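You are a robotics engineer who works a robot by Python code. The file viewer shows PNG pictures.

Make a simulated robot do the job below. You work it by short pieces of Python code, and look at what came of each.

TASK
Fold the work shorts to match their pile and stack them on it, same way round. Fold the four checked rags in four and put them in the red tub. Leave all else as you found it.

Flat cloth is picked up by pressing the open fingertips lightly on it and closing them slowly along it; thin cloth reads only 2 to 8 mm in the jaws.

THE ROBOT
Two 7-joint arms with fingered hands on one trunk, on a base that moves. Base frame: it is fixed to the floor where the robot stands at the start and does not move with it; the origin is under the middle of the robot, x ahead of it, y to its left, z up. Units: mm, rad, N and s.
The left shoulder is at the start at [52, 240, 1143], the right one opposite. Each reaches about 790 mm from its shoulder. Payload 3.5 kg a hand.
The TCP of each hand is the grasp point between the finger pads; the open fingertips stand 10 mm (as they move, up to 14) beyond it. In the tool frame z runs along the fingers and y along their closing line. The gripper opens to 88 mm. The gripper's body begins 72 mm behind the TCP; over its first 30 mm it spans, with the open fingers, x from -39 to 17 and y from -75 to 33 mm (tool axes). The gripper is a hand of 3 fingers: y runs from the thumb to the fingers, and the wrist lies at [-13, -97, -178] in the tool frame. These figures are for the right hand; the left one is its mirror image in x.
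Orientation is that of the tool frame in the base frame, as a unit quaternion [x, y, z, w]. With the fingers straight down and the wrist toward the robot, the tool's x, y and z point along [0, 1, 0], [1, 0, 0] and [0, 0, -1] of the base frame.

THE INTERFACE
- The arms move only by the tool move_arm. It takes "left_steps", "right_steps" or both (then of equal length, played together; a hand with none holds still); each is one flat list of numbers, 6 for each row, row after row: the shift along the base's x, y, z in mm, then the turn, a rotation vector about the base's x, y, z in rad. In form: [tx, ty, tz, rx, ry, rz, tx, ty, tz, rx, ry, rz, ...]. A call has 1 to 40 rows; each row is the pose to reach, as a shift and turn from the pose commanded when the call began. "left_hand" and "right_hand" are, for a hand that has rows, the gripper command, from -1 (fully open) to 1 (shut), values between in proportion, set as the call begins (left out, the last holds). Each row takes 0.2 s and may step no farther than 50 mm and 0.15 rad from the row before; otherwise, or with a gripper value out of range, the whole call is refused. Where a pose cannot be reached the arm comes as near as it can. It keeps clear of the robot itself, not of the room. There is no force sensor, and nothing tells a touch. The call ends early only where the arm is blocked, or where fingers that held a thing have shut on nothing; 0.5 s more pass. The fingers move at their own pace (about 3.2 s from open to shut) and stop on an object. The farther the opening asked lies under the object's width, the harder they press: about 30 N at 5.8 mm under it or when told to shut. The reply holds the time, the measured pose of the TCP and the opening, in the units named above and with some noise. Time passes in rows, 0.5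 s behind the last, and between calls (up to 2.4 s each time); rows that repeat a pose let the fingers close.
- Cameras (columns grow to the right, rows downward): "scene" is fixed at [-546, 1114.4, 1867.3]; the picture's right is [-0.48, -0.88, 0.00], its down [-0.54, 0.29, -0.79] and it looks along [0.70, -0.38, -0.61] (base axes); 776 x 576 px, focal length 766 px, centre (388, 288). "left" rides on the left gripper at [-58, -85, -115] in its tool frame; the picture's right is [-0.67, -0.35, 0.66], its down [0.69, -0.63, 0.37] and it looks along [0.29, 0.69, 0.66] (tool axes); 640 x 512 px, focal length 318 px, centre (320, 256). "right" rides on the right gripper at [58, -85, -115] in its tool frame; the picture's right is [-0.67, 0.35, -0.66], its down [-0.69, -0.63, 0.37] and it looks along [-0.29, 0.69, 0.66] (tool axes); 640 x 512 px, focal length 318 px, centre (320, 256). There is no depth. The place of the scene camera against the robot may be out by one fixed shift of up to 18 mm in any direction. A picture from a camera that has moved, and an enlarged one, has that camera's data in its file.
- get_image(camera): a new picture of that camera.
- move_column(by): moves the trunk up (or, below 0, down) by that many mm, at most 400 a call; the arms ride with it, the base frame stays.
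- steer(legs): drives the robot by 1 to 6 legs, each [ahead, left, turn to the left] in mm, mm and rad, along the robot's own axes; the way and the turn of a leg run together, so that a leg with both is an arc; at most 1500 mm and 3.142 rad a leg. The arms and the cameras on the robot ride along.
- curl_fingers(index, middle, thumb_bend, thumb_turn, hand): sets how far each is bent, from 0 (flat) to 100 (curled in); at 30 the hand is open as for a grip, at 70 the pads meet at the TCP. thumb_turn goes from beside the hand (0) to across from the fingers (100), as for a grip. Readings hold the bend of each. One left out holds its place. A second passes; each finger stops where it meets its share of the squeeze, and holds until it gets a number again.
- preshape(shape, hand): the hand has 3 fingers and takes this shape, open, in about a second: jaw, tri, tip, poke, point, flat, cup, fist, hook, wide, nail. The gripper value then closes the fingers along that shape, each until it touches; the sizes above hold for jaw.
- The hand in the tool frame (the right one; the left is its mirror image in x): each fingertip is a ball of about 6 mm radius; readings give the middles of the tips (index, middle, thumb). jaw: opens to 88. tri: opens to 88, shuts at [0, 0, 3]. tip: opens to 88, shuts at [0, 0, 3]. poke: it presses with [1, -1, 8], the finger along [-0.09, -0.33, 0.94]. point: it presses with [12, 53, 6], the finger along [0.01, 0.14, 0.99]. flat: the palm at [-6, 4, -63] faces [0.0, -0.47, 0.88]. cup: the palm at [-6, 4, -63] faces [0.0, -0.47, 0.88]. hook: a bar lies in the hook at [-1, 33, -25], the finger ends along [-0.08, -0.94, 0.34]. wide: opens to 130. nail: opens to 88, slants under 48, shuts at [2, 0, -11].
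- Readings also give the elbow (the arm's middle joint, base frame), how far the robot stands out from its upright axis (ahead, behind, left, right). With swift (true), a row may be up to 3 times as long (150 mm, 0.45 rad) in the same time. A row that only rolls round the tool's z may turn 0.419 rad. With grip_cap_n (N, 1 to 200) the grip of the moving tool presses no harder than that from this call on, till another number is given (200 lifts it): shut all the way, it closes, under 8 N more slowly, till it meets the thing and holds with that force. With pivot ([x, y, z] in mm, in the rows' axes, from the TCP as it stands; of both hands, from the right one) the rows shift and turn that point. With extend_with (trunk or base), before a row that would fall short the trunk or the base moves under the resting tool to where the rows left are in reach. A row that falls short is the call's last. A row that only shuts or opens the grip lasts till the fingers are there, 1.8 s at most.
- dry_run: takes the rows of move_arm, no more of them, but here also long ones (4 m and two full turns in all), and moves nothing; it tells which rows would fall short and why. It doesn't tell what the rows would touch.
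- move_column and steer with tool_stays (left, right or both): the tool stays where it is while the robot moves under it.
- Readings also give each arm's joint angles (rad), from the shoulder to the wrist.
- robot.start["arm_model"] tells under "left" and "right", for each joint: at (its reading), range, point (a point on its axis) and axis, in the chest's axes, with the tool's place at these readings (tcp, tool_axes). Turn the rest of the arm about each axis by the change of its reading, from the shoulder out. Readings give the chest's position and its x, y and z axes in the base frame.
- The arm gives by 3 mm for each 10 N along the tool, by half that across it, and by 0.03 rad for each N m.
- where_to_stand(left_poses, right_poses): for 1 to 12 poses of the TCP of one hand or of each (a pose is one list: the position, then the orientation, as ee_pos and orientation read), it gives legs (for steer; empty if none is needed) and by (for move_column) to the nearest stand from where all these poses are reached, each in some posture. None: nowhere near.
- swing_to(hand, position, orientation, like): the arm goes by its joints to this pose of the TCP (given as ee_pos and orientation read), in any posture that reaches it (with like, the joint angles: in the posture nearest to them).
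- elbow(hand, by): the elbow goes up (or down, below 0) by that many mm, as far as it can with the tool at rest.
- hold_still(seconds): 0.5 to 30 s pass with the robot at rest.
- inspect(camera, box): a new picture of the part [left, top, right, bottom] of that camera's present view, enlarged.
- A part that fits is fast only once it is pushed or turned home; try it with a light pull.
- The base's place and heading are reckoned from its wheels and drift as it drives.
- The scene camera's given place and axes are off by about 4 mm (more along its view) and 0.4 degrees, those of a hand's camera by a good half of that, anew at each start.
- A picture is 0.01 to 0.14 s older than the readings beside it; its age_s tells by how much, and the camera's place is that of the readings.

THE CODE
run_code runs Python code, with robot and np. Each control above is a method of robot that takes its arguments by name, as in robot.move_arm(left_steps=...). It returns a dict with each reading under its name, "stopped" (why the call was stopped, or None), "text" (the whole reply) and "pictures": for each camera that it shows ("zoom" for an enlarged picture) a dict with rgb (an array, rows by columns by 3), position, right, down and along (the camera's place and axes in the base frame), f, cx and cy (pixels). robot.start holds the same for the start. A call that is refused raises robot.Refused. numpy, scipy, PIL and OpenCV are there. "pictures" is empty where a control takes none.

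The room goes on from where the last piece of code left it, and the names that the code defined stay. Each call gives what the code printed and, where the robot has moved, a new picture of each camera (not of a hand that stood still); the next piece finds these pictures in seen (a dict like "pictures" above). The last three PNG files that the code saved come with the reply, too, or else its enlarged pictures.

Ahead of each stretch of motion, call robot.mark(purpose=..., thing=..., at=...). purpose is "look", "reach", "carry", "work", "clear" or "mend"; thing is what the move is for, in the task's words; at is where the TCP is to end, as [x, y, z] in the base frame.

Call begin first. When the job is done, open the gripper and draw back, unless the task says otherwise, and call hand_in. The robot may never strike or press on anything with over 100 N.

Request:
begin()

```text
The code runs in /workdir/runs/start0.
clock: 0.0
left_ee_pos: [358.9, 445.7, 1286.5]
left_orientation: [0.707, 0.707, 0.0, 0.0]
left_finger_gap: 87.6
left_shape: jaw
left_bend: [30.0, 30.0, 30.0, 97.0]
left_fingertips: [[-5.0, 50.0, 1.4], [8.8, 50.4, 3.2], [0.1, -50.3, 1.1]]
left_joint angles: [0.017, 1.862, 1.028, 1.651, 2.595, -2.234, 1.136]
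left_elbow: [82.0, 522.0, 1250.0]
right_ee_pos: [478.3, 35.3, 1299.2]
right_orientation: [0.707, 0.708, -0.001, -0.002]
right_finger_gap: 87.6
right_shape: jaw
right_bend: [30.0, 30.0, 30.0, 97.0]
right_fingertips: [[6.0, 48.9, 1.9], [-9.1, 49.9, 3.3], [0.4, -50.3, 1.4]]
right_joint angles: [2.536, 0.66, -1.531, 1.307, -1.916, 1.848, -2.546]
right_elbow: [268.0, -234.0, 1403.0]
trunk travel left (down, up): [-224.0, 230.0]
robot x, y, heading: [-2.7, 0.8, -0.004]
stands out: [540.0, 240.0, 590.0, 300.0]
chest position: [15.2, 2.0, 1147.1]
chest axes: [[0.9897, -0.0003, -0.1431], [0.0, 1.0, -0.0018], [0.1431, 0.0017, 0.9897]]
at 0 s; pictures: scene, right, left
```

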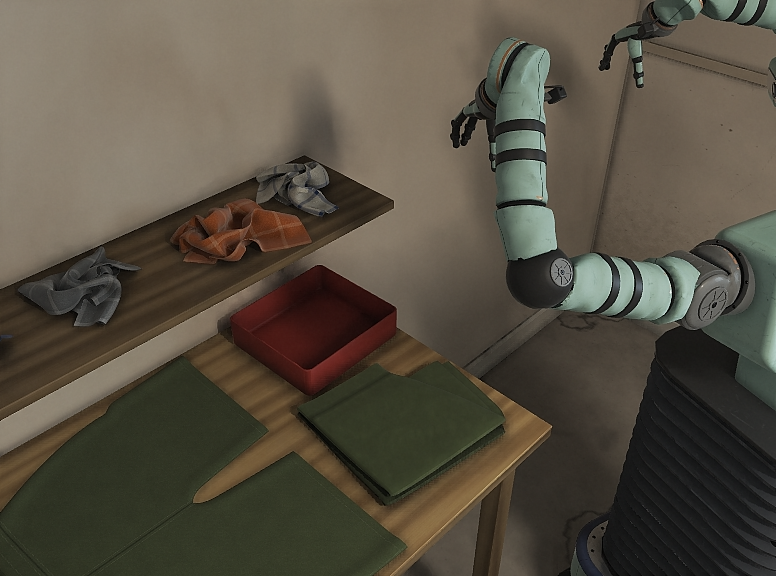

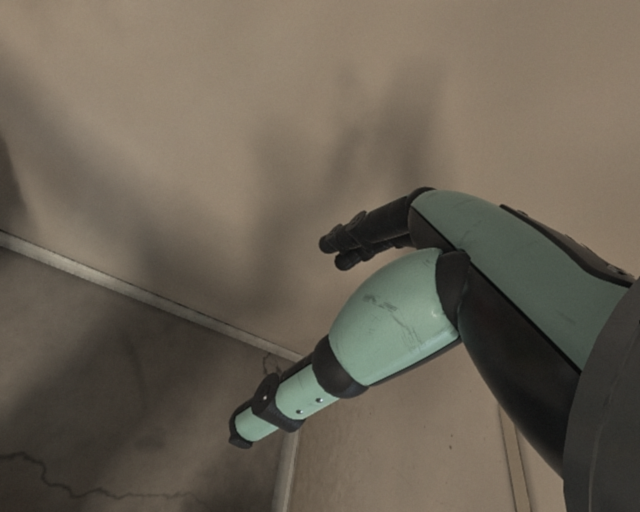

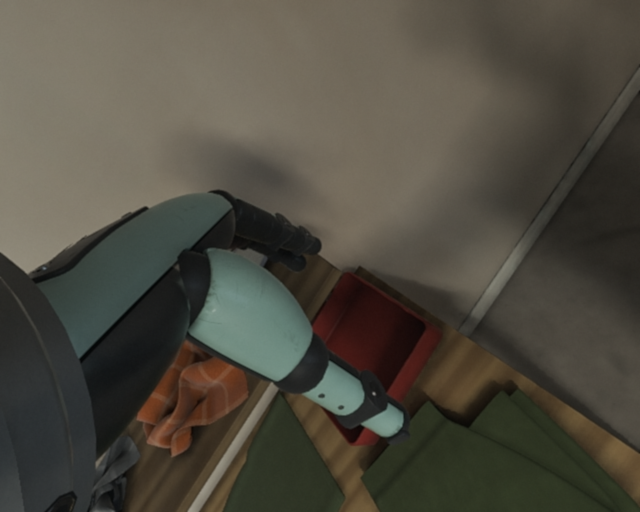

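```python
import json
print(robot.start.keys())
print(robot.start['arm_model'])
print(robot.start['text'])
from PIL import Image
for k,v in robot.start['pictures'].items():
    print(k,{a:b for a,b in v.items() if a!='rgb'})
r=robot.inspect(camera='scene',box=[270,330,530,530])
print(r['text'])
r=robot.inspect(camera='scene',box=[0,130,400,380])
r=robot.inspect(camera='scene',box=[0,320,420,576])
```

```text
dict_keys(['stopped', 'text', 'clock', 'left_ee_pos', 'left_orientation', 'left_finger_gap', 'left_shape', 'left_bend', 'left_fingertips', 'left_joint angles', 'left_elbow', 'right_ee_pos', 'right_orientation', 'right_finger_gap', 'right_shape', 'right_bend', 'right_fingertips', 'right_joint angles', 'right_elbow', 'trunk travel left (down, up)', 'robot x, y, heading', 'stands out', 'chest position', 'chest axes', 'pictures', 'arm_model'])
{'left': {'at': [0.01815, 1.86209, 1.02765, 1.65178, 2.59461, -2.23472, 1.13673], 'range': [[-1.15192, 2.96706], [-0.40143, 2.56563], [-2.56563, 2.56563], [0.03491, 2.51327], [-2.86234, 2.86234], [-2.86234, 2.86234], [-3.00197, 3.00197]], 'point': [[37.1, 171.0, 1.2], [37.5, 238.4, 1.3], [37.4, 324.9, 27.4], [51.7, 519.5, 112.2], [98.4, 516.6, 196.0], [195.2, 453.2, 352.2], [234.3, 453.3, 313.5]], 'axis': [[0.0009, -0.9548, -0.2972], [0.9998, -0.0051, 0.0196], [0.0007, -0.9574, -0.2888], [0.8663, 0.1449, -0.478], [-0.4979, 0.3264, -0.8035], [-0.9076, -0.3646, -0.2082], [-0.7111, -0.0032, 0.7031]], 'slides': [False, False, False, False, False, False, False], 'tcp': [316.8, 441.2, 190.2], 'tool_axes': [[-0.0013, 1.0, 0.0033], [0.9895, 0.0008, 0.1448], [0.1448, 0.0034, -0.9895]]}, 'right': {'at': [2.53544, 0.65921, -1.52978, 1.30725, -1.91637, 1.84795, -2.54644], 'range': [[-1.15192, 2.96706], [-0.40143, 2.56563], [-2.56563, 2.56563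], [0.03491, 2.51327], [-2.86234, 2.86234], [-2.86234, 2.86234], [-3.00197, 3.00197]], 'point': [[37.2, -175.0, 0.6], [48.5, -231.7, 35.2], [96.5, -241.7, 111.1], [213.3, -236.3, 288.8], [254.2, -162.3, 334.2], [312.3, 17.1, 381.2], [351.3, 17.4, 342.3]], 'axis': [[-0.0004, -0.9559, 0.2939], [0.8232, -0.1672, -0.5426], [0.5314, -0.1098, 0.84], [-0.8307, 0.1269, 0.5421], [0.2988, 0.9232, 0.2417], [0.0103, 0.7201, -0.6938], [0.7083, 0.0043, -0.7059]], 'slides': [False, False, False, False, False, False, False], 'tcp': [433.2, 30.7, 218.8], 'tool_axes': [[-0.0017, 1.0, 0.0044], [0.99, 0.0011, 0.1408], [0.1408, 0.0046, -0.99]]}}
clock: 0.0
left_ee_pos: [358.9, 445.7, 1286.5]
left_orientation: [0.707, 0.707, 0.0, 0.0]
left_finger_gap: 87.6
left_shape: jaw
left_bend: [30.0, 30.0, 30.0, 97.0]
left_fingertips: [[-5.0, 50.0, 1.4], [8.8, 50.4, 3.2], [0.1, -50.3, 1.1]]
left_joint angles: [0.017, 1.862, 1.028, 1.651, 2.595, -2.234, 1.136]
left_elbow: [82.0, 522.0, 1250.0]
right_ee_pos: [478.3, 35.3, 1299.2]
right_orientation: [0.707, 0.708, -0.001, -0.002]
right_finger_gap: 87.6
right_shape: jaw
right_bend: [30.0, 30.0, 30.0, 97.0]
right_fingertips: [[6.0, 48.9, 1.9], [-9.1, 49.9, 3.3], [0.4, -50.3, 1.4]]
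right_joint angles: [2.536, 0.66, -1.531, 1.307, -1.916, 1.848, -2.546]
right_elbow: [268.0, -234.0, 1403.0]
trunk travel left (down, up): [-224.0, 230.0]
robot x, y, heading: [-2.7, 0.8, -0.004]
stands out: [540.0, 240.0, 590.0, 300.0]
chest position: [15.2, 2.0, 1147.1]
chest axes: [[0.9897, -0.0003, -0.1431], [0.0, 1.0, -0.0018], [0.1431, 0.0017, 0.9897]]
scene {'position': array([-546. , 1114.4, 1867.3]), 'right': array([-0.4757, -0.8796,  0.    ]), 'down': array([-0.5363,  0.2901, -0.7926]), 'along': array([ 0.6972, -0.3771, -0.6097]), 'f': 766.0, 'cx': 388.0, 'cy': 288.0, 'age_s': 0.108}
right {'position': array([ 393.2,   93.9, 1414.2]), 'right': array([ 0.352 , -0.6706,  0.6529]), 'down': array([-0.6299, -0.6857, -0.3647]), 'along': array([ 0.6924, -0.2829, -0.6639]), 'f': 317.8, 'cx': 320.0, 'cy': 256.0, 'age_s': 0.092}
left {'position': array([ 273.8,  386.9, 1401.8]), 'right': array([-0.3477, -0.6698, -0.6561]), 'down': array([-0.6303,  0.685 , -0.3653]), 'along': array([ 0.6942,  0.2866, -0.6603]), 'f': 317.8, 'cx': 320.0, 'cy': 256.0, 'age_s': 0.109}
2.88 times; it has an f, cx and cy of its own
at 0 s; pictures: 002_zoom.png, 003_zoom.png, 004_zoom.png
```

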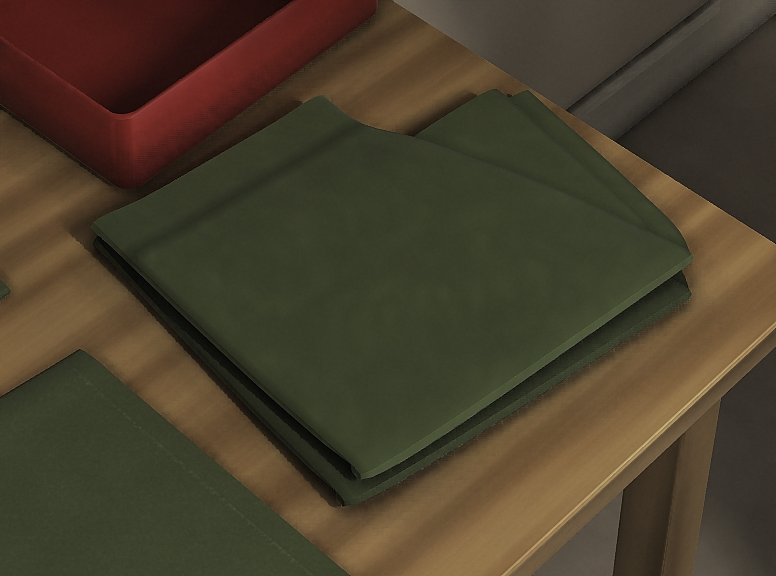

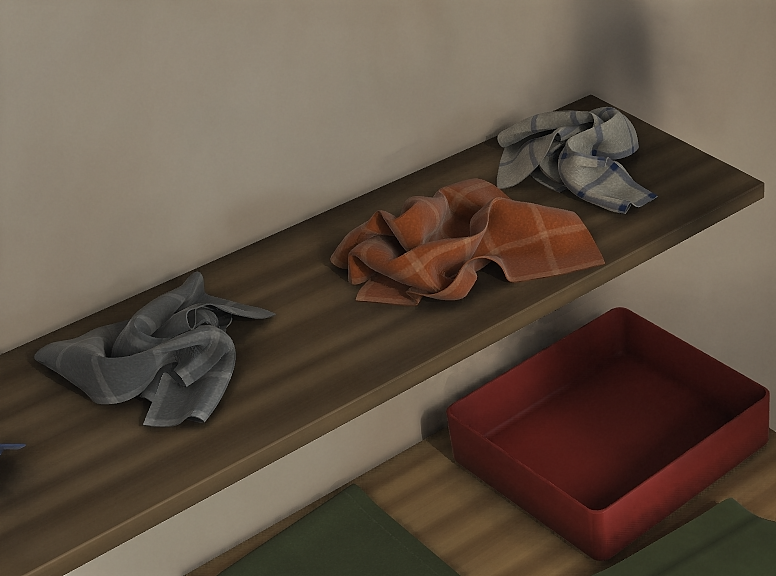

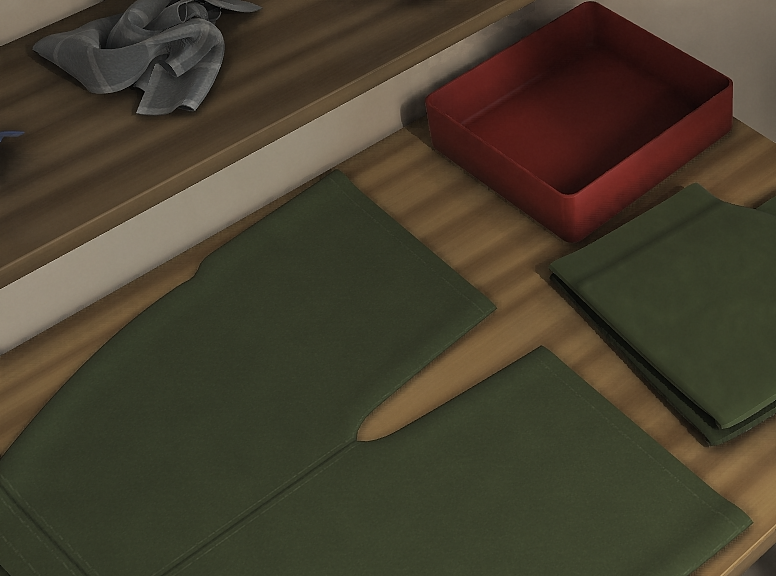

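```python
import cv2
from scipy.spatial.transform import Rotation as R
def ray(c,u,v):
    d=np.array(c['along'])+np.array(c['right'])*(u-c['cx'])/c['f']+np.array(c['down'])*(v-c['cy'])/c['f']
    return np.array(c['position'],float),d/np.linalg.norm(d)
def onz(c,u,v,z):
    o,d=ray(c,u,v); return o+d*(z-o[2])/d[2]
def proj(c,p):
    d=np.array(p,float)-c['position']; a=d@c['along']
    return np.array([c['cx']+c['f']*(d@c['right'])/a,c['cy']+c['f']*(d@c['down'])/a])
def tri(*obs):
    A=np.zeros((3,3));b=np.zeros(3);rs=[]
    for c,u,v in obs:
        o,d=ray(c,u,v);M=np.eye(3)-np.outer(d,d);A+=M;b+=M@o;rs.append((o,M))
    p=np.linalg.solve(A,b)
    return p.round(1),[round(float(np.linalg.norm(M@(p-o))),1) for o,M in rs]
S0=robot.start['pictures']['scene'];L0=robot.start['pictures']['left']
r=robot.inspect(camera='left',box=[280,240,640,512]);Lz=r['pictures']['zoom']
r=robot.inspect(camera='left',box=[60,240,360,512]);Lz2=r['pictures']['zoom']
print({a:b for a,b in Lz.items() if a!='rgb'},Lz['rgb'].shape)
```

```text
{'position': array([ 273.8,  386.9, 1401.8]), 'right': array([-0.3477, -0.6698, -0.6561]), 'down': array([-0.6303,  0.685 , -0.3653]), 'along': array([ 0.6942,  0.2866, -0.6603]), 'f': 565.0, 'cx': 71.1, 'cy': 56.9, 'age_s': 0.109} (512, 640, 3)
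at 0 s; pictures: 005_zoom.png, 006_zoom.png
```

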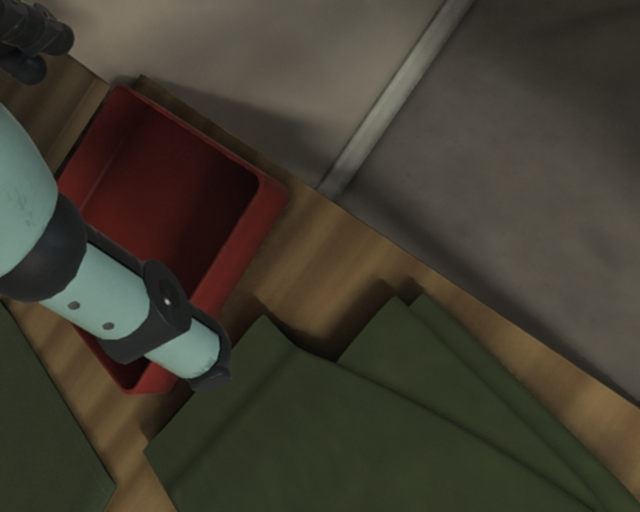

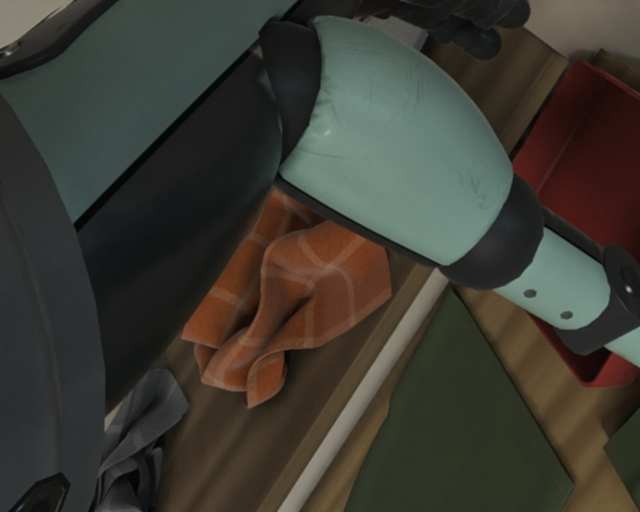

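```python
print('shorts far hem outer',tri((S0,181,355),(Lz2,453,288)))
print('shorts far hem inner',tri((S0,268,431),(Lz,116,485)))
print('pile waist corner L',tri((S0,298,406),(Lz,146,451)))
print('pile waist corner R',tri((S0,376,363),(Lz,264,316)))
print('pile hem corner',tri((S0,438,361),(Lz,396,296)))
print('pile hem corner2',tri((S0,448,361),(Lz,424,293)))
print('tub back right rim',tri((S0,320,265),(Lz,120,87)))
print('tub front right rim',tri((S0,396,308),(Lz,266,180)))
print('tub front left rim',tri((S0,308,371),(Lz,127,390)))
print('shelf front right',tri((S0,394,200),(Lz2,565,60)))
print('orange corner',tri((S0,312,241),(Lz2,391,294)))
```

```text
shorts far hem outer (array([660.7, 934.2, 804.4]), [8.6, 8.6])
shorts far hem inner (array([394. , 851. , 798.7]), [6.2, 6.2])
pile waist corner L (array([401.2, 784.4, 822.8]), [8.5, 8.5])
pile waist corner R (array([440. , 599.7, 818. ]), [8.8, 8.8])
pile hem corner (array([391.2, 486.1, 815.6]), [7.3, 7.3])
pile hem corner2 (array([382.5, 466.9, 814.1]), [8.2, 8.2])
tub back right rim (array([745. , 585.3, 859.5]), [5.6, 5.6])
tub front right rim (array([526.5, 507.2, 860.8]), [8.8, 8.8])
tub front left rim (array([442.2, 747.2, 864.1]), [4.2, 4.2])
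shelf front right (array([ 545.9,  505.4, 1107.8]), [8.3, 8.3])
orange corner (array([ 487.1,  703.9, 1117.6]), [3.4, 3.4])
at 0 s; pictures: none, as the robot has not moved
```

```python
from PIL import ImageDraw
for n,(u,v) in dict(tfr=(551,427),tfront=(392,570),tright=(400,329),tback=(218,333),tback2=(0,455)).items():
    print(n,onz(S0,u,v,800).round())
for n,(u,v) in dict(sfr=(394,200),sfl=(0,408),sbr=(305,155),sbl=(0,290)).items():
    print(n,onz(S0,u,v,1108).round())
def topview(c,z,x0,x1,y0,y1,s=1.0,grid=100,name=None):
    # image: up=+x, left=+y
    xs=np.arange(x1,x0,-1/s); ys=np.arange(y1,y0,-1/s)
    X,Y=np.meshgrid(xs,ys,indexing='ij')
    D=np.stack([X,Y,np.full_like(X,z)],-1)-c['position']
    a=D@c['along'];a[a<1]=np.nan
    U=c['cx']+c['f']*(D@c['right'])/a;V=c['cy']+c['f']*(D@c['down'])/a
    im=cv2.remap(np.ascontiguousarray(c['rgb']),np.nan_to_num(U,nan=-9).astype('f4'),np.nan_to_num(V,nan=-9).astype('f4'),cv2.INTER_LINEAR)
    im=(255*(im/255.)**0.7).astype('u1')
    I=Image.fromarray(im);d=ImageDraw.Draw(I,'RGBA')
    if grid:
        for x in np.arange(np.ceil(x0/grid)*grid,x1,grid):
            d.line([(0,(x1-x)*s),(I.width,(x1-x)*s)],fill=(255,255,255,60));d.text((2,(x1-x)*s),str(int(x)),fill=(255,255,0,255))
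        for y in np.arange(np.ceil(y0/grid)*grid,y1,grid):
            d.line([((y1-y)*s,0),((y1-y)*s,I.height)],fill=(255,255,255,60));d.text(((y1-y)*s+2,2),str(int(y)),fill=(255,255,0,255))
    if name:I.save(name)
    return I
topview(S0,800,-100,1000,300,1600,0.8,name='top.png')
```

```text
tfr [160. 390. 800.]
tfront [ 43. 789. 800.]
tright [536. 500. 800.]
tback [708. 846. 800.]
tback2 [ 574. 1294.  800.]
sfr [ 559.  503. 1108.]
sfl [ 338. 1232. 1108.]
sbr [ 808.  580. 1108.]
sbl [ 617. 1200. 1108.]
at 0 s; pictures: top.png
```

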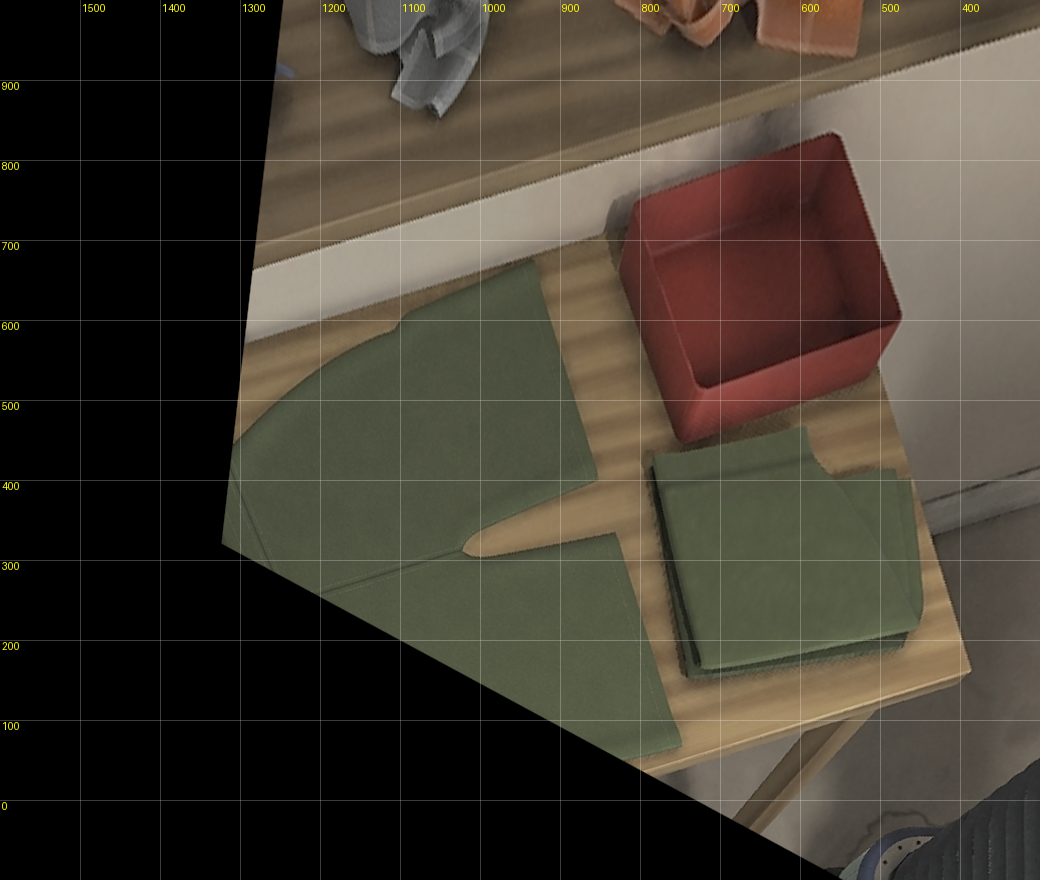

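```python
TH=0.286;O=np.array([160.,390.,0]);
Rt=R.from_rotvec([0,0,TH])
def B(p): return Rt.apply(np.array(p,float))+O
def T(p): return Rt.inv().apply(np.array(p,float)-O)
def camT(c):
    c=dict(c);c['position']=T(c['position'])
    for k in('right','down','along'):c[k]=Rt.inv().apply(c[k])
    return c
R0=R.from_matrix(np.array([[0,1,0],[1,0,0],[0,0,-1]]).T)
def ori(yaw=0,pitch=0,roll=0):
    # table frame; pitch>0: fingers lean forward (away from the wrist side)
    return R.from_rotvec([0,0,yaw])*R.from_rotvec([0,-pitch,0])*R.from_rotvec([roll,0,0])*R0
def pose(p,o): return list(B(p))+list((Rt*o).as_quat())
topview(camT(S0),800,-100,750,-100,1050,0.9,name='top.png')
print(T([0,0,0]))
for pitch in (0,0.3,0.6):
    r=robot.where_to_stand(left_poses=[pose([500,900,800],ori(0,pitch))],right_poses=[pose([630,390,800],ori(0,pitch))])
    print(r['text'])
```

```text
[-263.52642163 -329.01949046    0.        ]
legs: [[-75.0, 825.0, 0.0], [0.0, 0.0, 0.524]]
by: -100.0
legs: [[-75.0, 825.0, 0.0], [0.0, 0.0, 0.524]]
by: -100.0
legs: [[-75.0, 825.0, 0.0], [0.0, 0.0, 0.524]]
by: -100.0
at 0 s; pictures: scene, top.png
```

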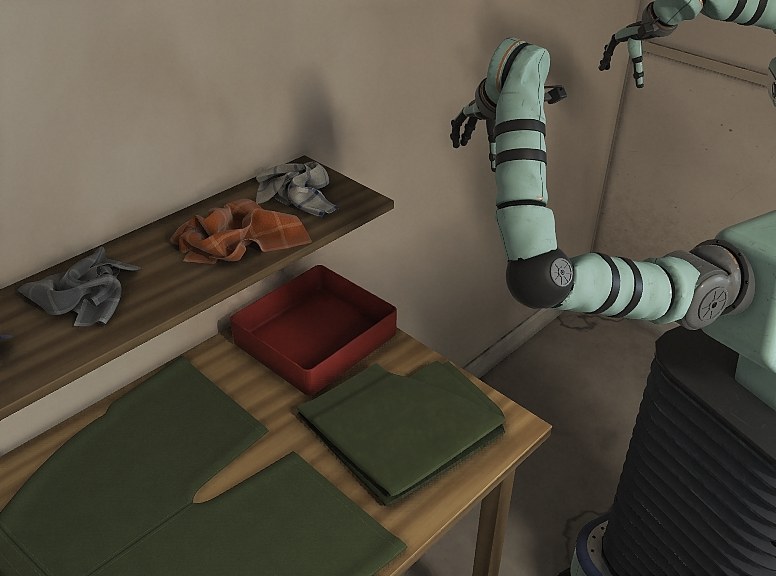

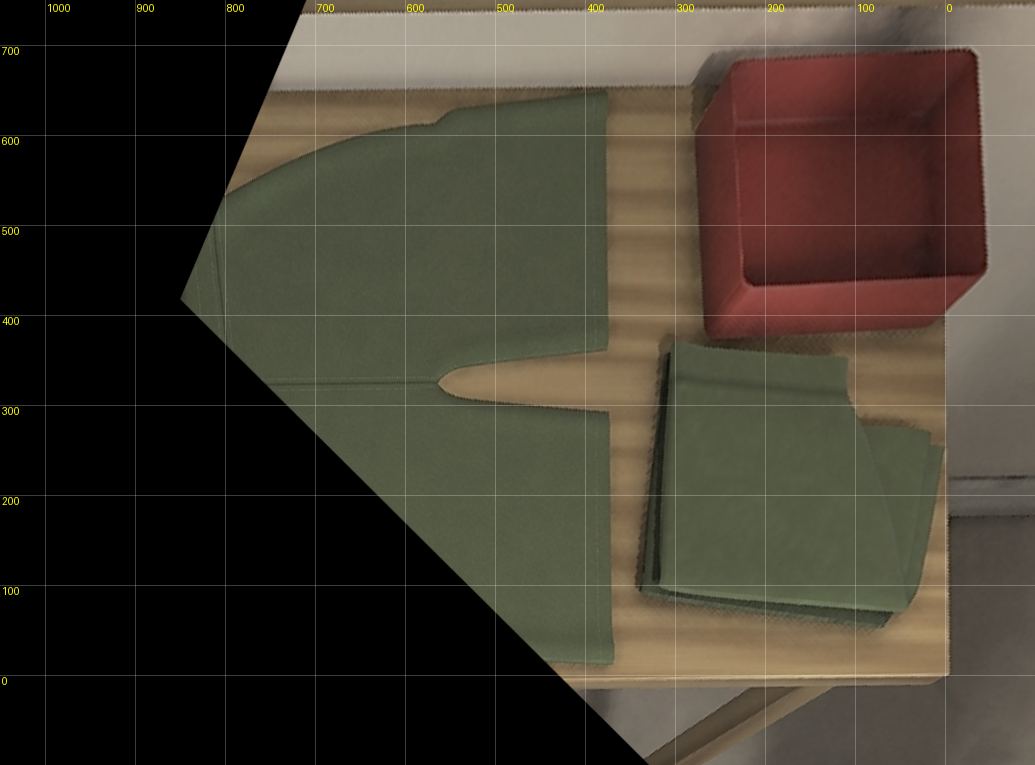

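```python
st=robot.start
def dry(hand,p,o):
    p0=np.array(st[hand+'_ee_pos']);o0=R.from_quat(st[hand+'_orientation'])
    row=list(np.array(p)-p0)+list((o*o0.inv()).as_rotvec())
    r=robot.dry_run(**{hand+'_steps':row})
    return r['text']
for x in (700,800,850,900,950):
    for pitch in (0,0.5):
        print(x,pitch,dry('right',[x,-240,800],ori(0,pitch)).replace('\n',' | '))
r=robot.inspect(camera='scene',box=[500,330,776,576])
```

```text
700 0 every row is in reach | right fingertips at the last pose, as now bent (base frame): [[748.0, -236.0, 799.0], [749.0, -250.0, 798.0], [649.0, -241.0, 800.0]]
700 0.5 right hand would fall short: row 1 (row 1: joint 5 at its end (1 is at the shoulder); short by 184.0 mm and 0.157 rad; another posture of the arm reaches the last pose; with extend_with the robot looks for a place from which the rows are in reach) | right fingertips at the last pose, as now bent (base frame): [[743.0, -236.0, 823.0], [744.0, -250.0, 823.0], [655.0, -241.0, 777.0]]
800 0 right hand would fall short: row 1 (row 1: joint 7 at its end (1 is at the shoulder); short by 101.0 mm and 0.0 rad; the last pose is in reach with the trunk moved by -200.0 mm; with extend_with the robot looks for a place from which the rows are in reach) | right fingertips at the last pose, as now bent (base frame): [[848.0, -236.0, 799.0], [849.0, -250.0, 798.0], [749.0, -241.0, 800.0]]
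800 0.5 right hand would fall short: row 1 (row 1: joint 5 at its end (1 is at the shoulder); short by 99.0 mm and 0.07 rad; the last pose is in reach with the trunk moved by -100.0 mm; with extend_with the robot looks for a place from which the rows are in reach) | right fingertips at the last pose, as now bent (base frame): [[843.0, -236.0, 823.0], [844.0, -250.0, 823.0], [755.0, -241.0, 777.0]]
850 0 right hand would fall short: row 1 (row 1: joint 7 at its end (1 is at the shoulder); short by 171.0 mm and 0.0 rad; the last pose is in reach with the trunk moved by -200.0 mm; with extend_with the robot looks for a place from which the rows are in reach) | right fingertips at the last pose, as now bent (base frame): [[898.0, -236.0, 799.0], [899.0, -250.0, 798.0], [799.0, -241.0, 800.0]]
850 0.5 right hand would fall short: row 1 (row 1: the arm is stretched; short by 86.0 mm and 0.07 rad; the last pose is in reach with the trunk moved by -150.0 mm; with extend_with the robot looks for a place from which the rows are in reach) | right fingertips at the last pose, as now bent (base frame): [[893.0, -236.0, 823.0], [894.0, -250.0, 823.0], [805.0, -241.0, 777.0]]
900 0 right hand would fall short: row 1 (row 1: joint 7 at its end (1 is at the shoulder); short by 242.0 mm and 0.0 rad; no clear posture reaches the last pose from here; it does with the base 200.0 mm ahead and 0.0 to the left and the trunk moved by -150.0; with extend_with the robot looks for a place from which the rows are in reach) | right fingertips at the last pose, as now bent (base frame): [[948.0, -236.0, 799.0], [949.0, -250.0, 798.0], [849.0, -241.0, 800.0]]
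900 0.5 right hand would fall short: row 1 (row 1: the arm is stretched; short by 152.0 mm and 0.105 rad; the last pose is in reach with the trunk moved by -150.0 mm; with extend_with the robot looks for a place from which the rows are in reach) | right fingertips at the last pose, as now bent (base frame): [[943.0, -236.0, 823.0], [944.0, -250.0, 823.0], [855.0, -241.0, 777.0]]
950 0 right hand would fall short: row 1 (row 1: joint 7 at its end (1 is at the shoulder); short by 309.0 mm and 0.0 rad; no clear posture reaches the last pose from here; it does with the base 200.0 mm ahead and 0.0 to the left and the trunk moved by -150.0; with extend_with the robot looks for a place from which the rows are in reach) | right fingertips at the last pose, as now bent (base frame): [[998.0, -236.0, 799.0], [999.0, -250.0, 798.0], [899.0, -241.0, 800.0]]
950 0.5 right hand would fall short: row 1 (row 1: the arm is stretched; short by 219.0 mm and 0.157 rad; no clear posture reaches the last pose from here; it does with the base 100.0 mm ahead and 0.0 to the left and the trunk moved by -150.0; with extend_with the robot looks for a place from which the rows are in reach) | right fingertips at the last pose, as now bent (base frame): [[993.0, -236.0, 823.0], [994.0, -250.0, 823.0], [905.0, -241.0, 777.0]]
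at 0 s; pictures: scene, 021_zoom.png
```

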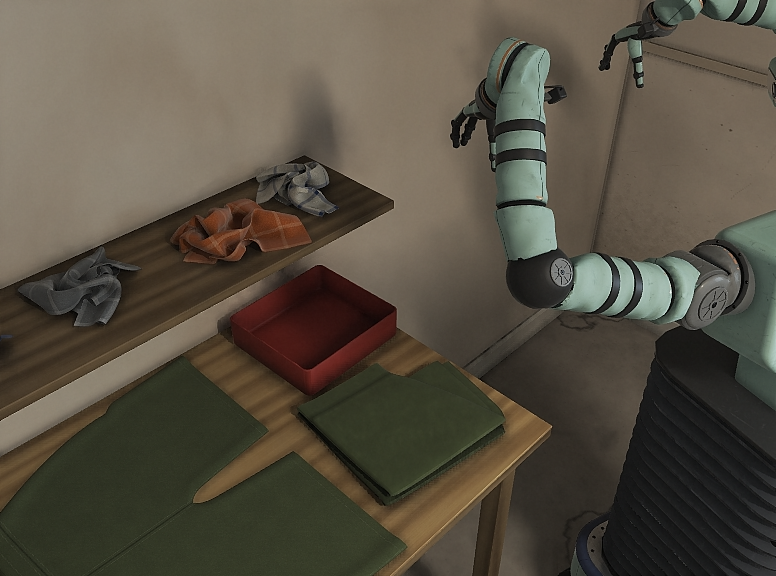

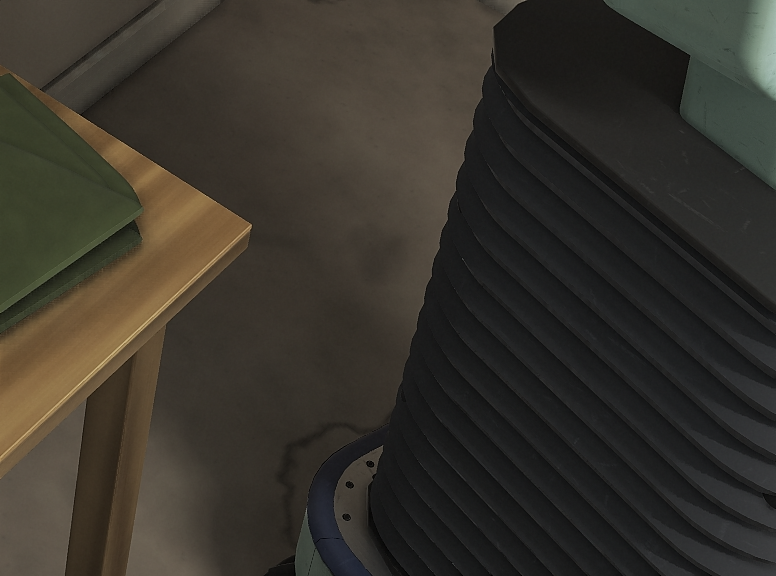

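```python
for z in (800,850,900,950,1000):
    print(z,[onz(S0,u,v,z).round() for u,v in [(656,356),(657,340),(668,329),(683,376),(776,440)]])
for z in (150,200,250,300):
    print(z,[onz(S0,u,v,z).round() for u,v in [(576,545),(585,525),(606,516),(584,572),(603,555)]])
for z in(0,):
    print('leg',[T(onz(S0,u,v,zz)).round() for u,v,zz in [(514,470,750),(500,575,500)]])
for x in (880,900,920,940):
    for pitch in (0.3,0.6,0.9):
        print(x,pitch,dry('right',[x,-240,800],ori(0,pitch)).split('|')[0].split('rad;')[-1][:150])
```

```text
800 [array([212.,  80., 800.]), array([248.,  43., 800.]), array([264.,  -4., 800.]), array([143.,  75., 800.]), array([-59.,  50., 800.])]
850 [array([177., 128., 850.]), array([211.,  93., 850.]), array([226.,  49., 850.]), array([111., 124., 850.]), array([-82., 100., 850.])]
900 [array([141., 177., 900.]), array([174., 143., 900.]), array([188., 101., 900.]), array([ 78., 172., 900.]), array([-105.,  149.,  900.])]
950 [array([106., 225., 950.]), array([137., 193., 950.]), array([150., 154., 950.]), array([ 46., 221., 950.]), array([-128.,  199.,  950.])]
1000 [array([  70.,  274., 1000.]), array([  99.,  243., 1000.]), array([ 112.,  206., 1000.]), array([  14.,  270., 1000.]), array([-150.,  249., 1000.])]
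150 [array([240., 142., 150.]), array([275.,  83., 150.]), array([271.,  16., 150.]), array([170., 174., 150.]), array([184., 101., 150.])]
200 [array([217., 171., 200.]), array([251., 113., 200.]), array([247.,  48., 200.]), array([149., 202., 200.]), array([163., 130., 200.])]
250 [array([194., 199., 250.]), array([228., 143., 250.]), array([223.,  80., 250.]), array([128., 229., 250.]), array([142., 160., 250.])]
300 [array([171., 227., 300.]), array([204., 173., 300.]), array([199., 112., 300.]), array([107., 256., 300.]), array([120., 189., 300.])]
leg [array([  8.,  92., 750.]), array([-25., 138., 500.])]
880 0.3  the last pose is in reach with the trunk moved by -150.0 mm; with extend_with the robot looks for a place from which the rows are in reach)
right fin
880 0.6  the last pose is in reach with the trunk moved by -200.0 mm; with extend_with the robot looks for a place from which the rows are in reach)
right fin
880 0.9  the last pose is in reach with the trunk moved by -200.0 mm; with extend_with the robot looks for a place from which the rows are in reach)
right fin
900 0.3  the last pose is in reach with the trunk moved by -200.0 mm; with extend_with the robot looks for a place from which the rows are in reach)
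right fin
900 0.6  the last pose is in reach with the trunk moved by -200.0 mm; with extend_with the robot looks for a place from which the rows are in reach)
right fin
900 0.9  the last pose is in reach with the trunk moved by -200.0 mm; with extend_with the robot looks for a place from which the rows are in reach)
right fin
920 0.3  no clear posture reaches the last pose from here; it does with the base 100.0 mm ahead and 0.0 to the left and the trunk moved by -150.0; with extend
920 0.6  the last pose is in reach with the trunk moved by -200.0 mm; with extend_with the robot looks for a place from which the rows are in reach)
right fin
920 0.9  the last pose is in reach with the trunk moved by -200.0 mm; with extend_with the robot looks for a place from which the rows are in reach)
right fin
940 0.3  no clear posture reaches the last pose from here; it does with the base 200.0 mm ahead and 0.0 to the left and the trunk moved by -150.0; with extend
940 0.6  the last pose is in reach with the trunk moved by -200.0 mm; with extend_with the robot looks for a place from which the rows are in reach)
right fin
940 0.9  the last pose is in reach with the trunk moved by -200.0 mm; with extend_with the robot looks for a place from which the rows are in reach)
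right fin
at 0 s; pictures: scene
```

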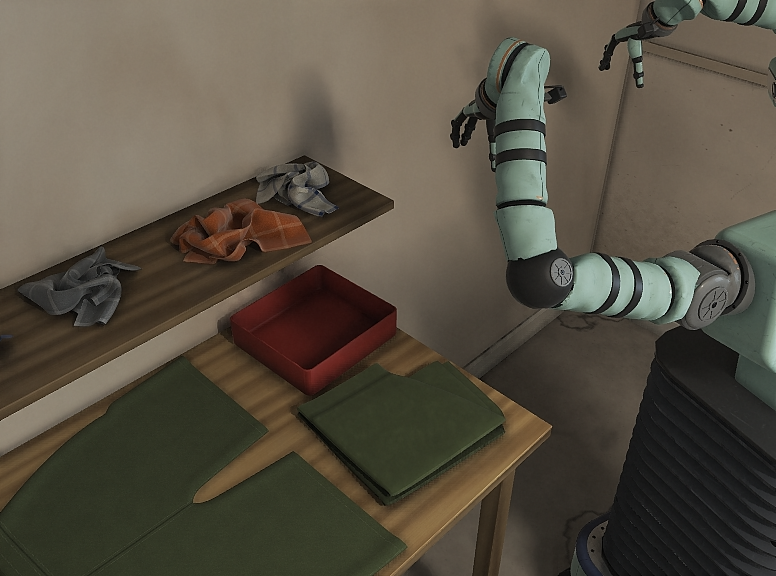

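```python
def bright(c,name,g=0.6,gain=1.0):
    Image.fromarray((255*np.clip(gain*(c['rgb']/255.)**g,0,1)).astype('u1')).save(name)
Z={}
for n,b in dict(a=[285,385,415,515],b=[400,345,530,445],c=[360,410,520,520]).items():
    Z[n]=robot.inspect(camera='scene',box=b)['pictures']['zoom'];bright(Z[n],n+'.png',0.6,1.3)
```

```text
at 0 s; pictures: a.png, b.png, c.png
```

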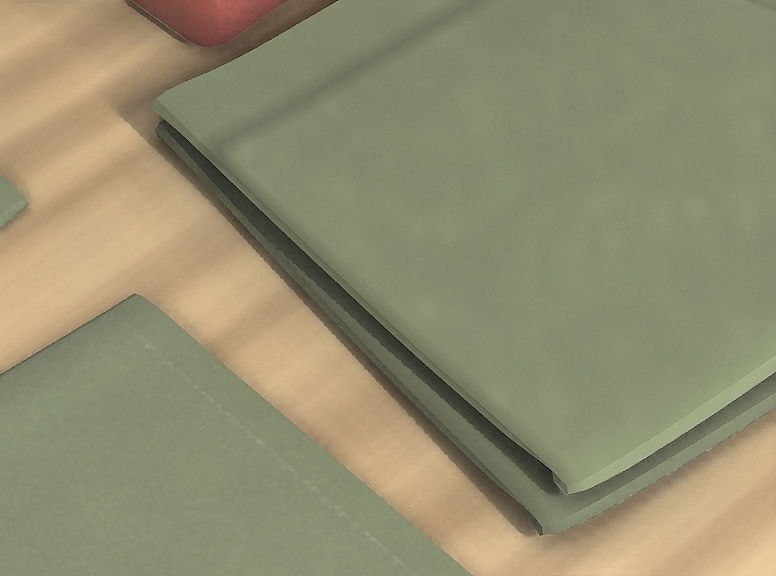

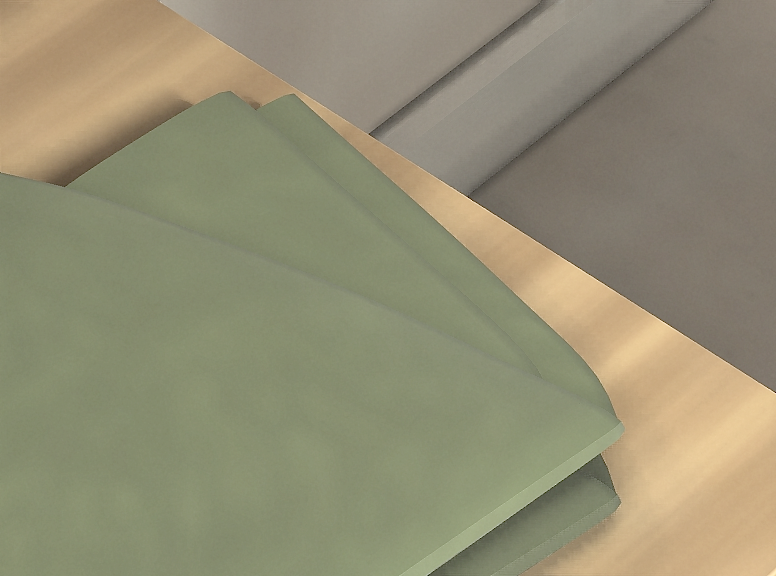

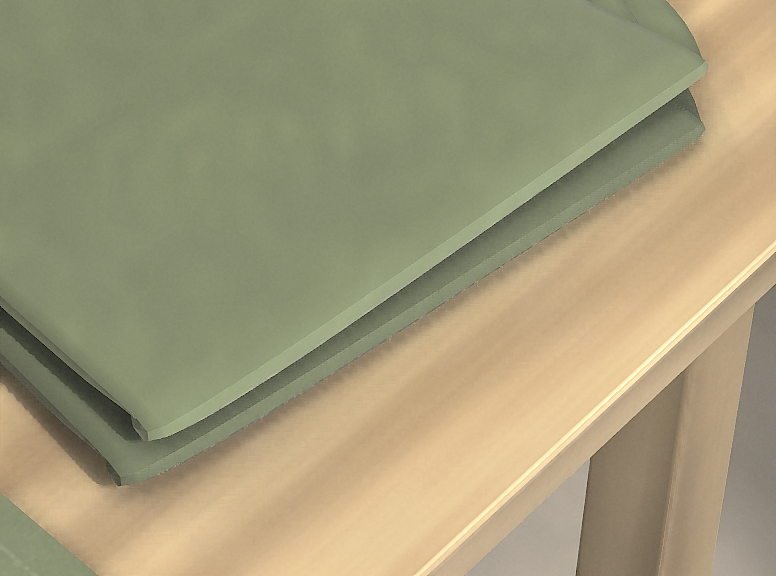

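```python
def upd(r):
    global st
    st=dict(st);st.update({k:v for k,v in r.items() if k not in('pictures',)})
    if r.get('stopped'):print('STOPPED',r['stopped'])
    return r
def baseT():
    x,y,h=st['robot x, y, heading'];return T([x,y,0])[:2].round(1),round(h-TH,4)
def arc_leg(goal_xy,goal_h):
    x,y,h=st['robot x, y, heading'];dth=goal_h-h
    d=R.from_rotvec([0,0,-h]).apply([goal_xy[0]-x,goal_xy[1]-y,0])[:2]
    if abs(dth)<1e-6:return [d[0],d[1],0]
    V=np.array([[np.sin(dth),-(1-np.cos(dth))],[1-np.cos(dth),np.sin(dth)]])/dth
    a=np.linalg.solve(V,d);return [float(a[0]),float(a[1]),float(dth)]
l1=arc_leg(B([-290,-150,0]),TH);print(l1)
robot.mark(purpose='reach',thing='work shorts',at=list(B([200,650,1299])))
r=upd(robot.steer(legs=[l1,[10,760,0]]))
print(r['text']);print(baseT())
P1=r['pictures']
```

```text
[-49.675834312411794, 172.7488154402347, 0.29]
clock: 5.8
left_ee_pos: [-60.0, 1396.8, 1286.1]
left_orientation: [0.598, 0.802, -0.001, 0.0]
left_finger_gap: 87.6
left_shape: jaw
left_bend: [30.0, 30.0, 30.0, 97.0]
left_fingertips: [[-5.0, 50.0, 1.4], [8.8, 50.4, 3.2], [0.1, -50.3, 1.1]]
left_joint angles: [0.017, 1.862, 1.028, 1.649, 2.597, -2.238, 1.138]
left_elbow: [-346.0, 1390.0, 1250.0]
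right_ee_pos: [171.5, 1037.2, 1299.4]
right_orientation: [0.598, 0.802, -0.003, -0.001]
right_finger_gap: 87.6
right_shape: jaw
right_bend: [30.0, 30.0, 30.0, 97.0]
right_fingertips: [[6.0, 48.9, 1.9], [-9.1, 49.9, 3.3], [0.4, -50.3, 1.4]]
right_joint angles: [2.536, 0.658, -1.531, 1.304, -1.916, 1.85, -2.55]
right_elbow: [46.0, 719.0, 1403.0]
trunk travel left (down, up): [-224.0, 230.0]
robot x, y, heading: [-275.6, 869.4, 0.288]
stands out: [540.0, 250.0, 590.0, 300.0]
chest position: [-262.9, 873.3, 1147.1]
chest axes: [[0.9489, 0.2811, -0.1431], [-0.2844, 0.9587, -0.0026], [0.1364, 0.0432, 0.9897]]
(array([-282.7,  582.8]), 0.002)
at 6 s; pictures: scene, right, left
```

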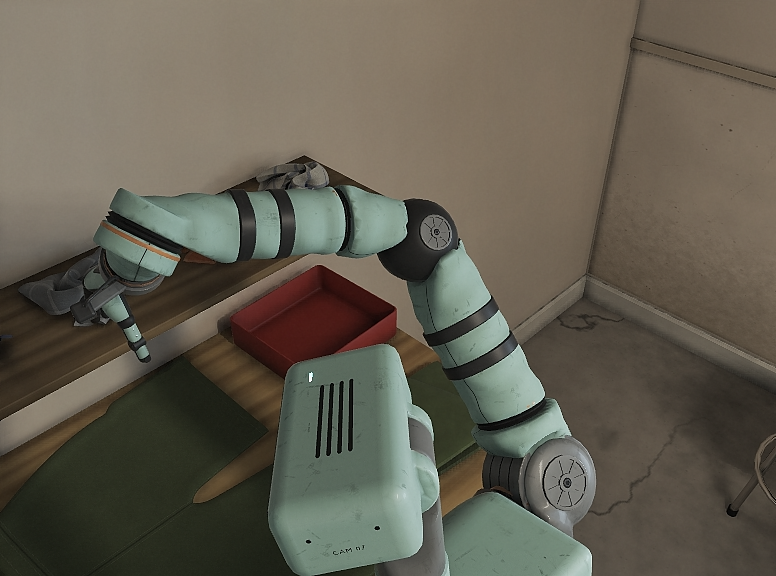

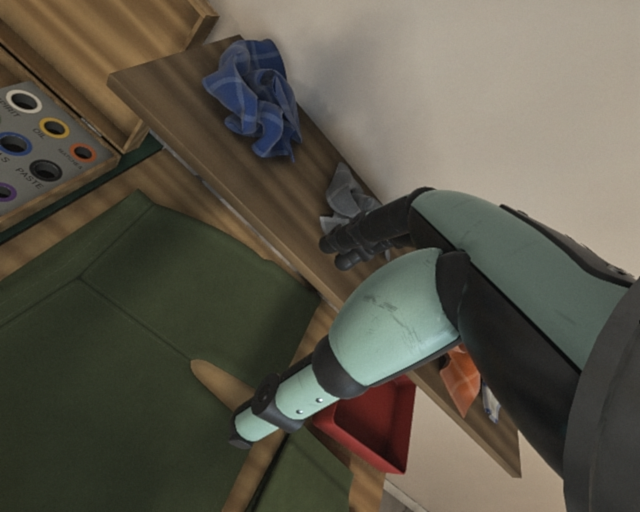

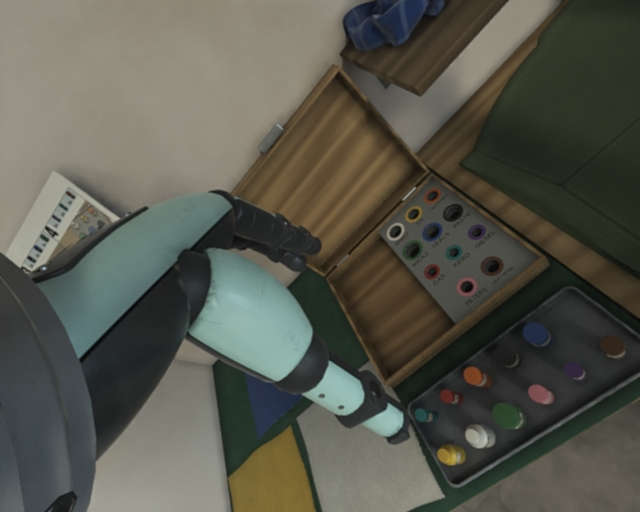

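```python
a=topview(camT(P1['right']),800,-100,750,-100,1250,0.75,name='a.png')
b=topview(camT(P1['left']),800,-100,750,400,1750,0.75,name='b.png')
Rz=robot.inspect(camera='right',box=[0,0,320,256])['pictures']['zoom'];bright(Rz,'c.png',0.7)
```

```text
Traceback (most recent call last):
  File "code10", line 2, in <module>
    a=topview(camT(P1['right']),800,-100,750,-100,1250,0.75,name='a.png')
                   ~~^^^^^^^^^
KeyError: 'right'
at 6 s; pictures: none, as the robot has not moved
```

```python
P1=dict(seen);print(P1.keys())
a=topview(camT(P1['right']),800,-100,750,-100,1250,0.75,name='a.png')
b=topview(camT(P1['left']),800,-100,750,400,1750,0.75,name='b.png')
Rz=robot.inspect(camera='right',box=[0,0,320,256])['pictures']['zoom'];bright(Rz,'c.png',0.7)
```

```text
dict_keys(['scene', 'right', 'left'])
at 6 s; pictures: a.png, b.png, c.png
```

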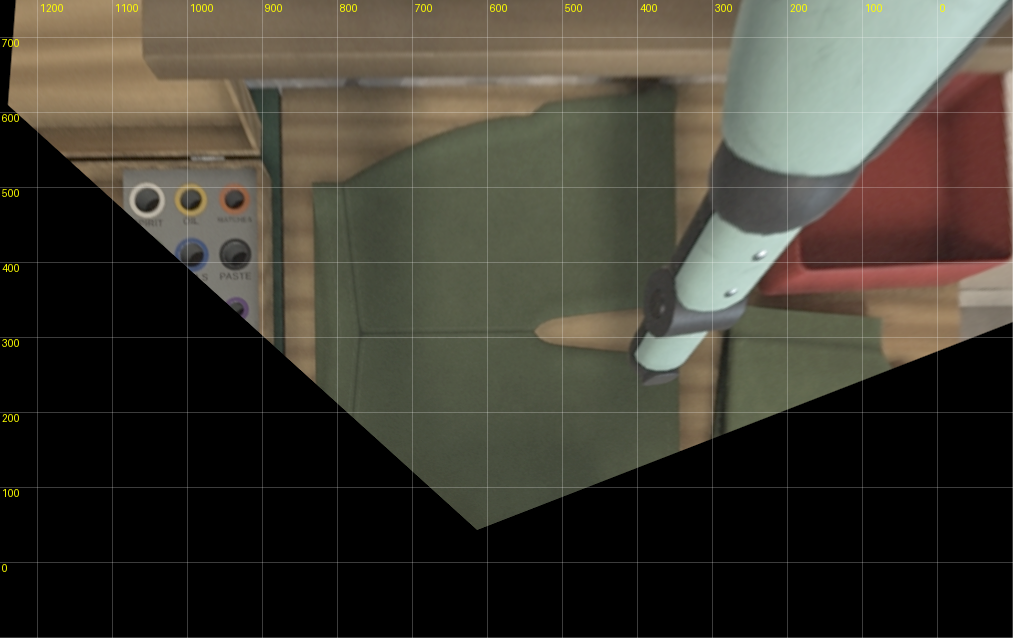

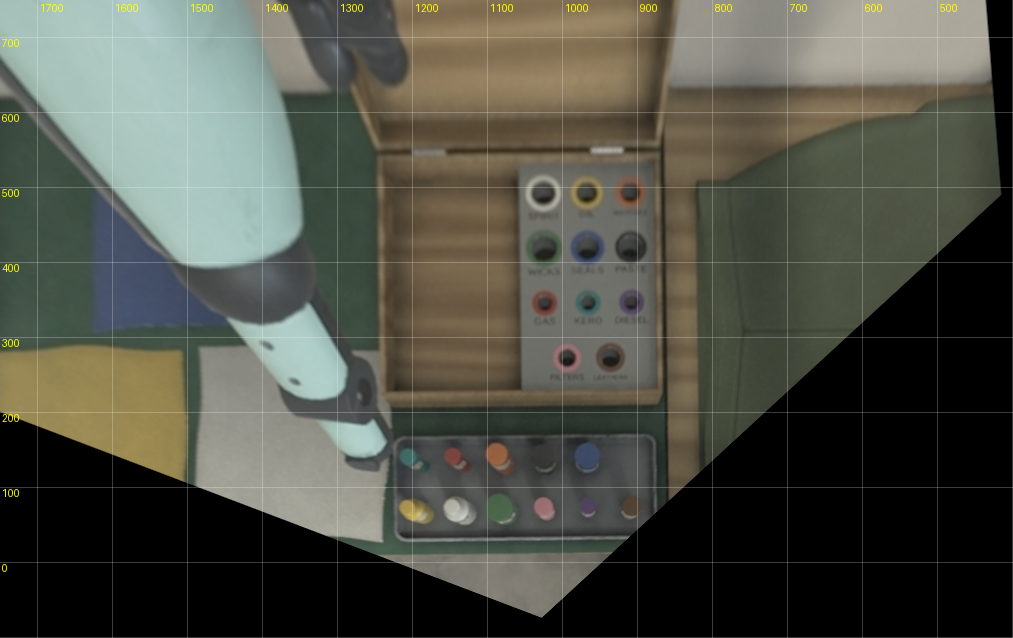

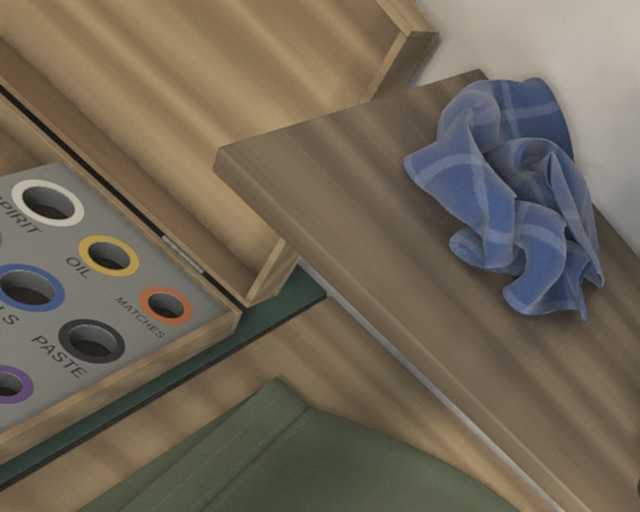

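```python
Rz=robot.inspect(camera='right',box=[60,160,300,352])['pictures']['zoom'];bright(Rz,'a.png',0.6,1.3)
Lz=robot.inspect(camera='left',box=[380,10,620,202])['pictures']['zoom'];bright(Lz,'b.png',0.6,1.3)
Rz2=robot.inspect(camera='right',box=[80,10,320,202])['pictures']['zoom'];bright(Rz2,'c.png',0.6,1.3)
```

```text
at 6 s; pictures: a.png, b.png, c.png
```

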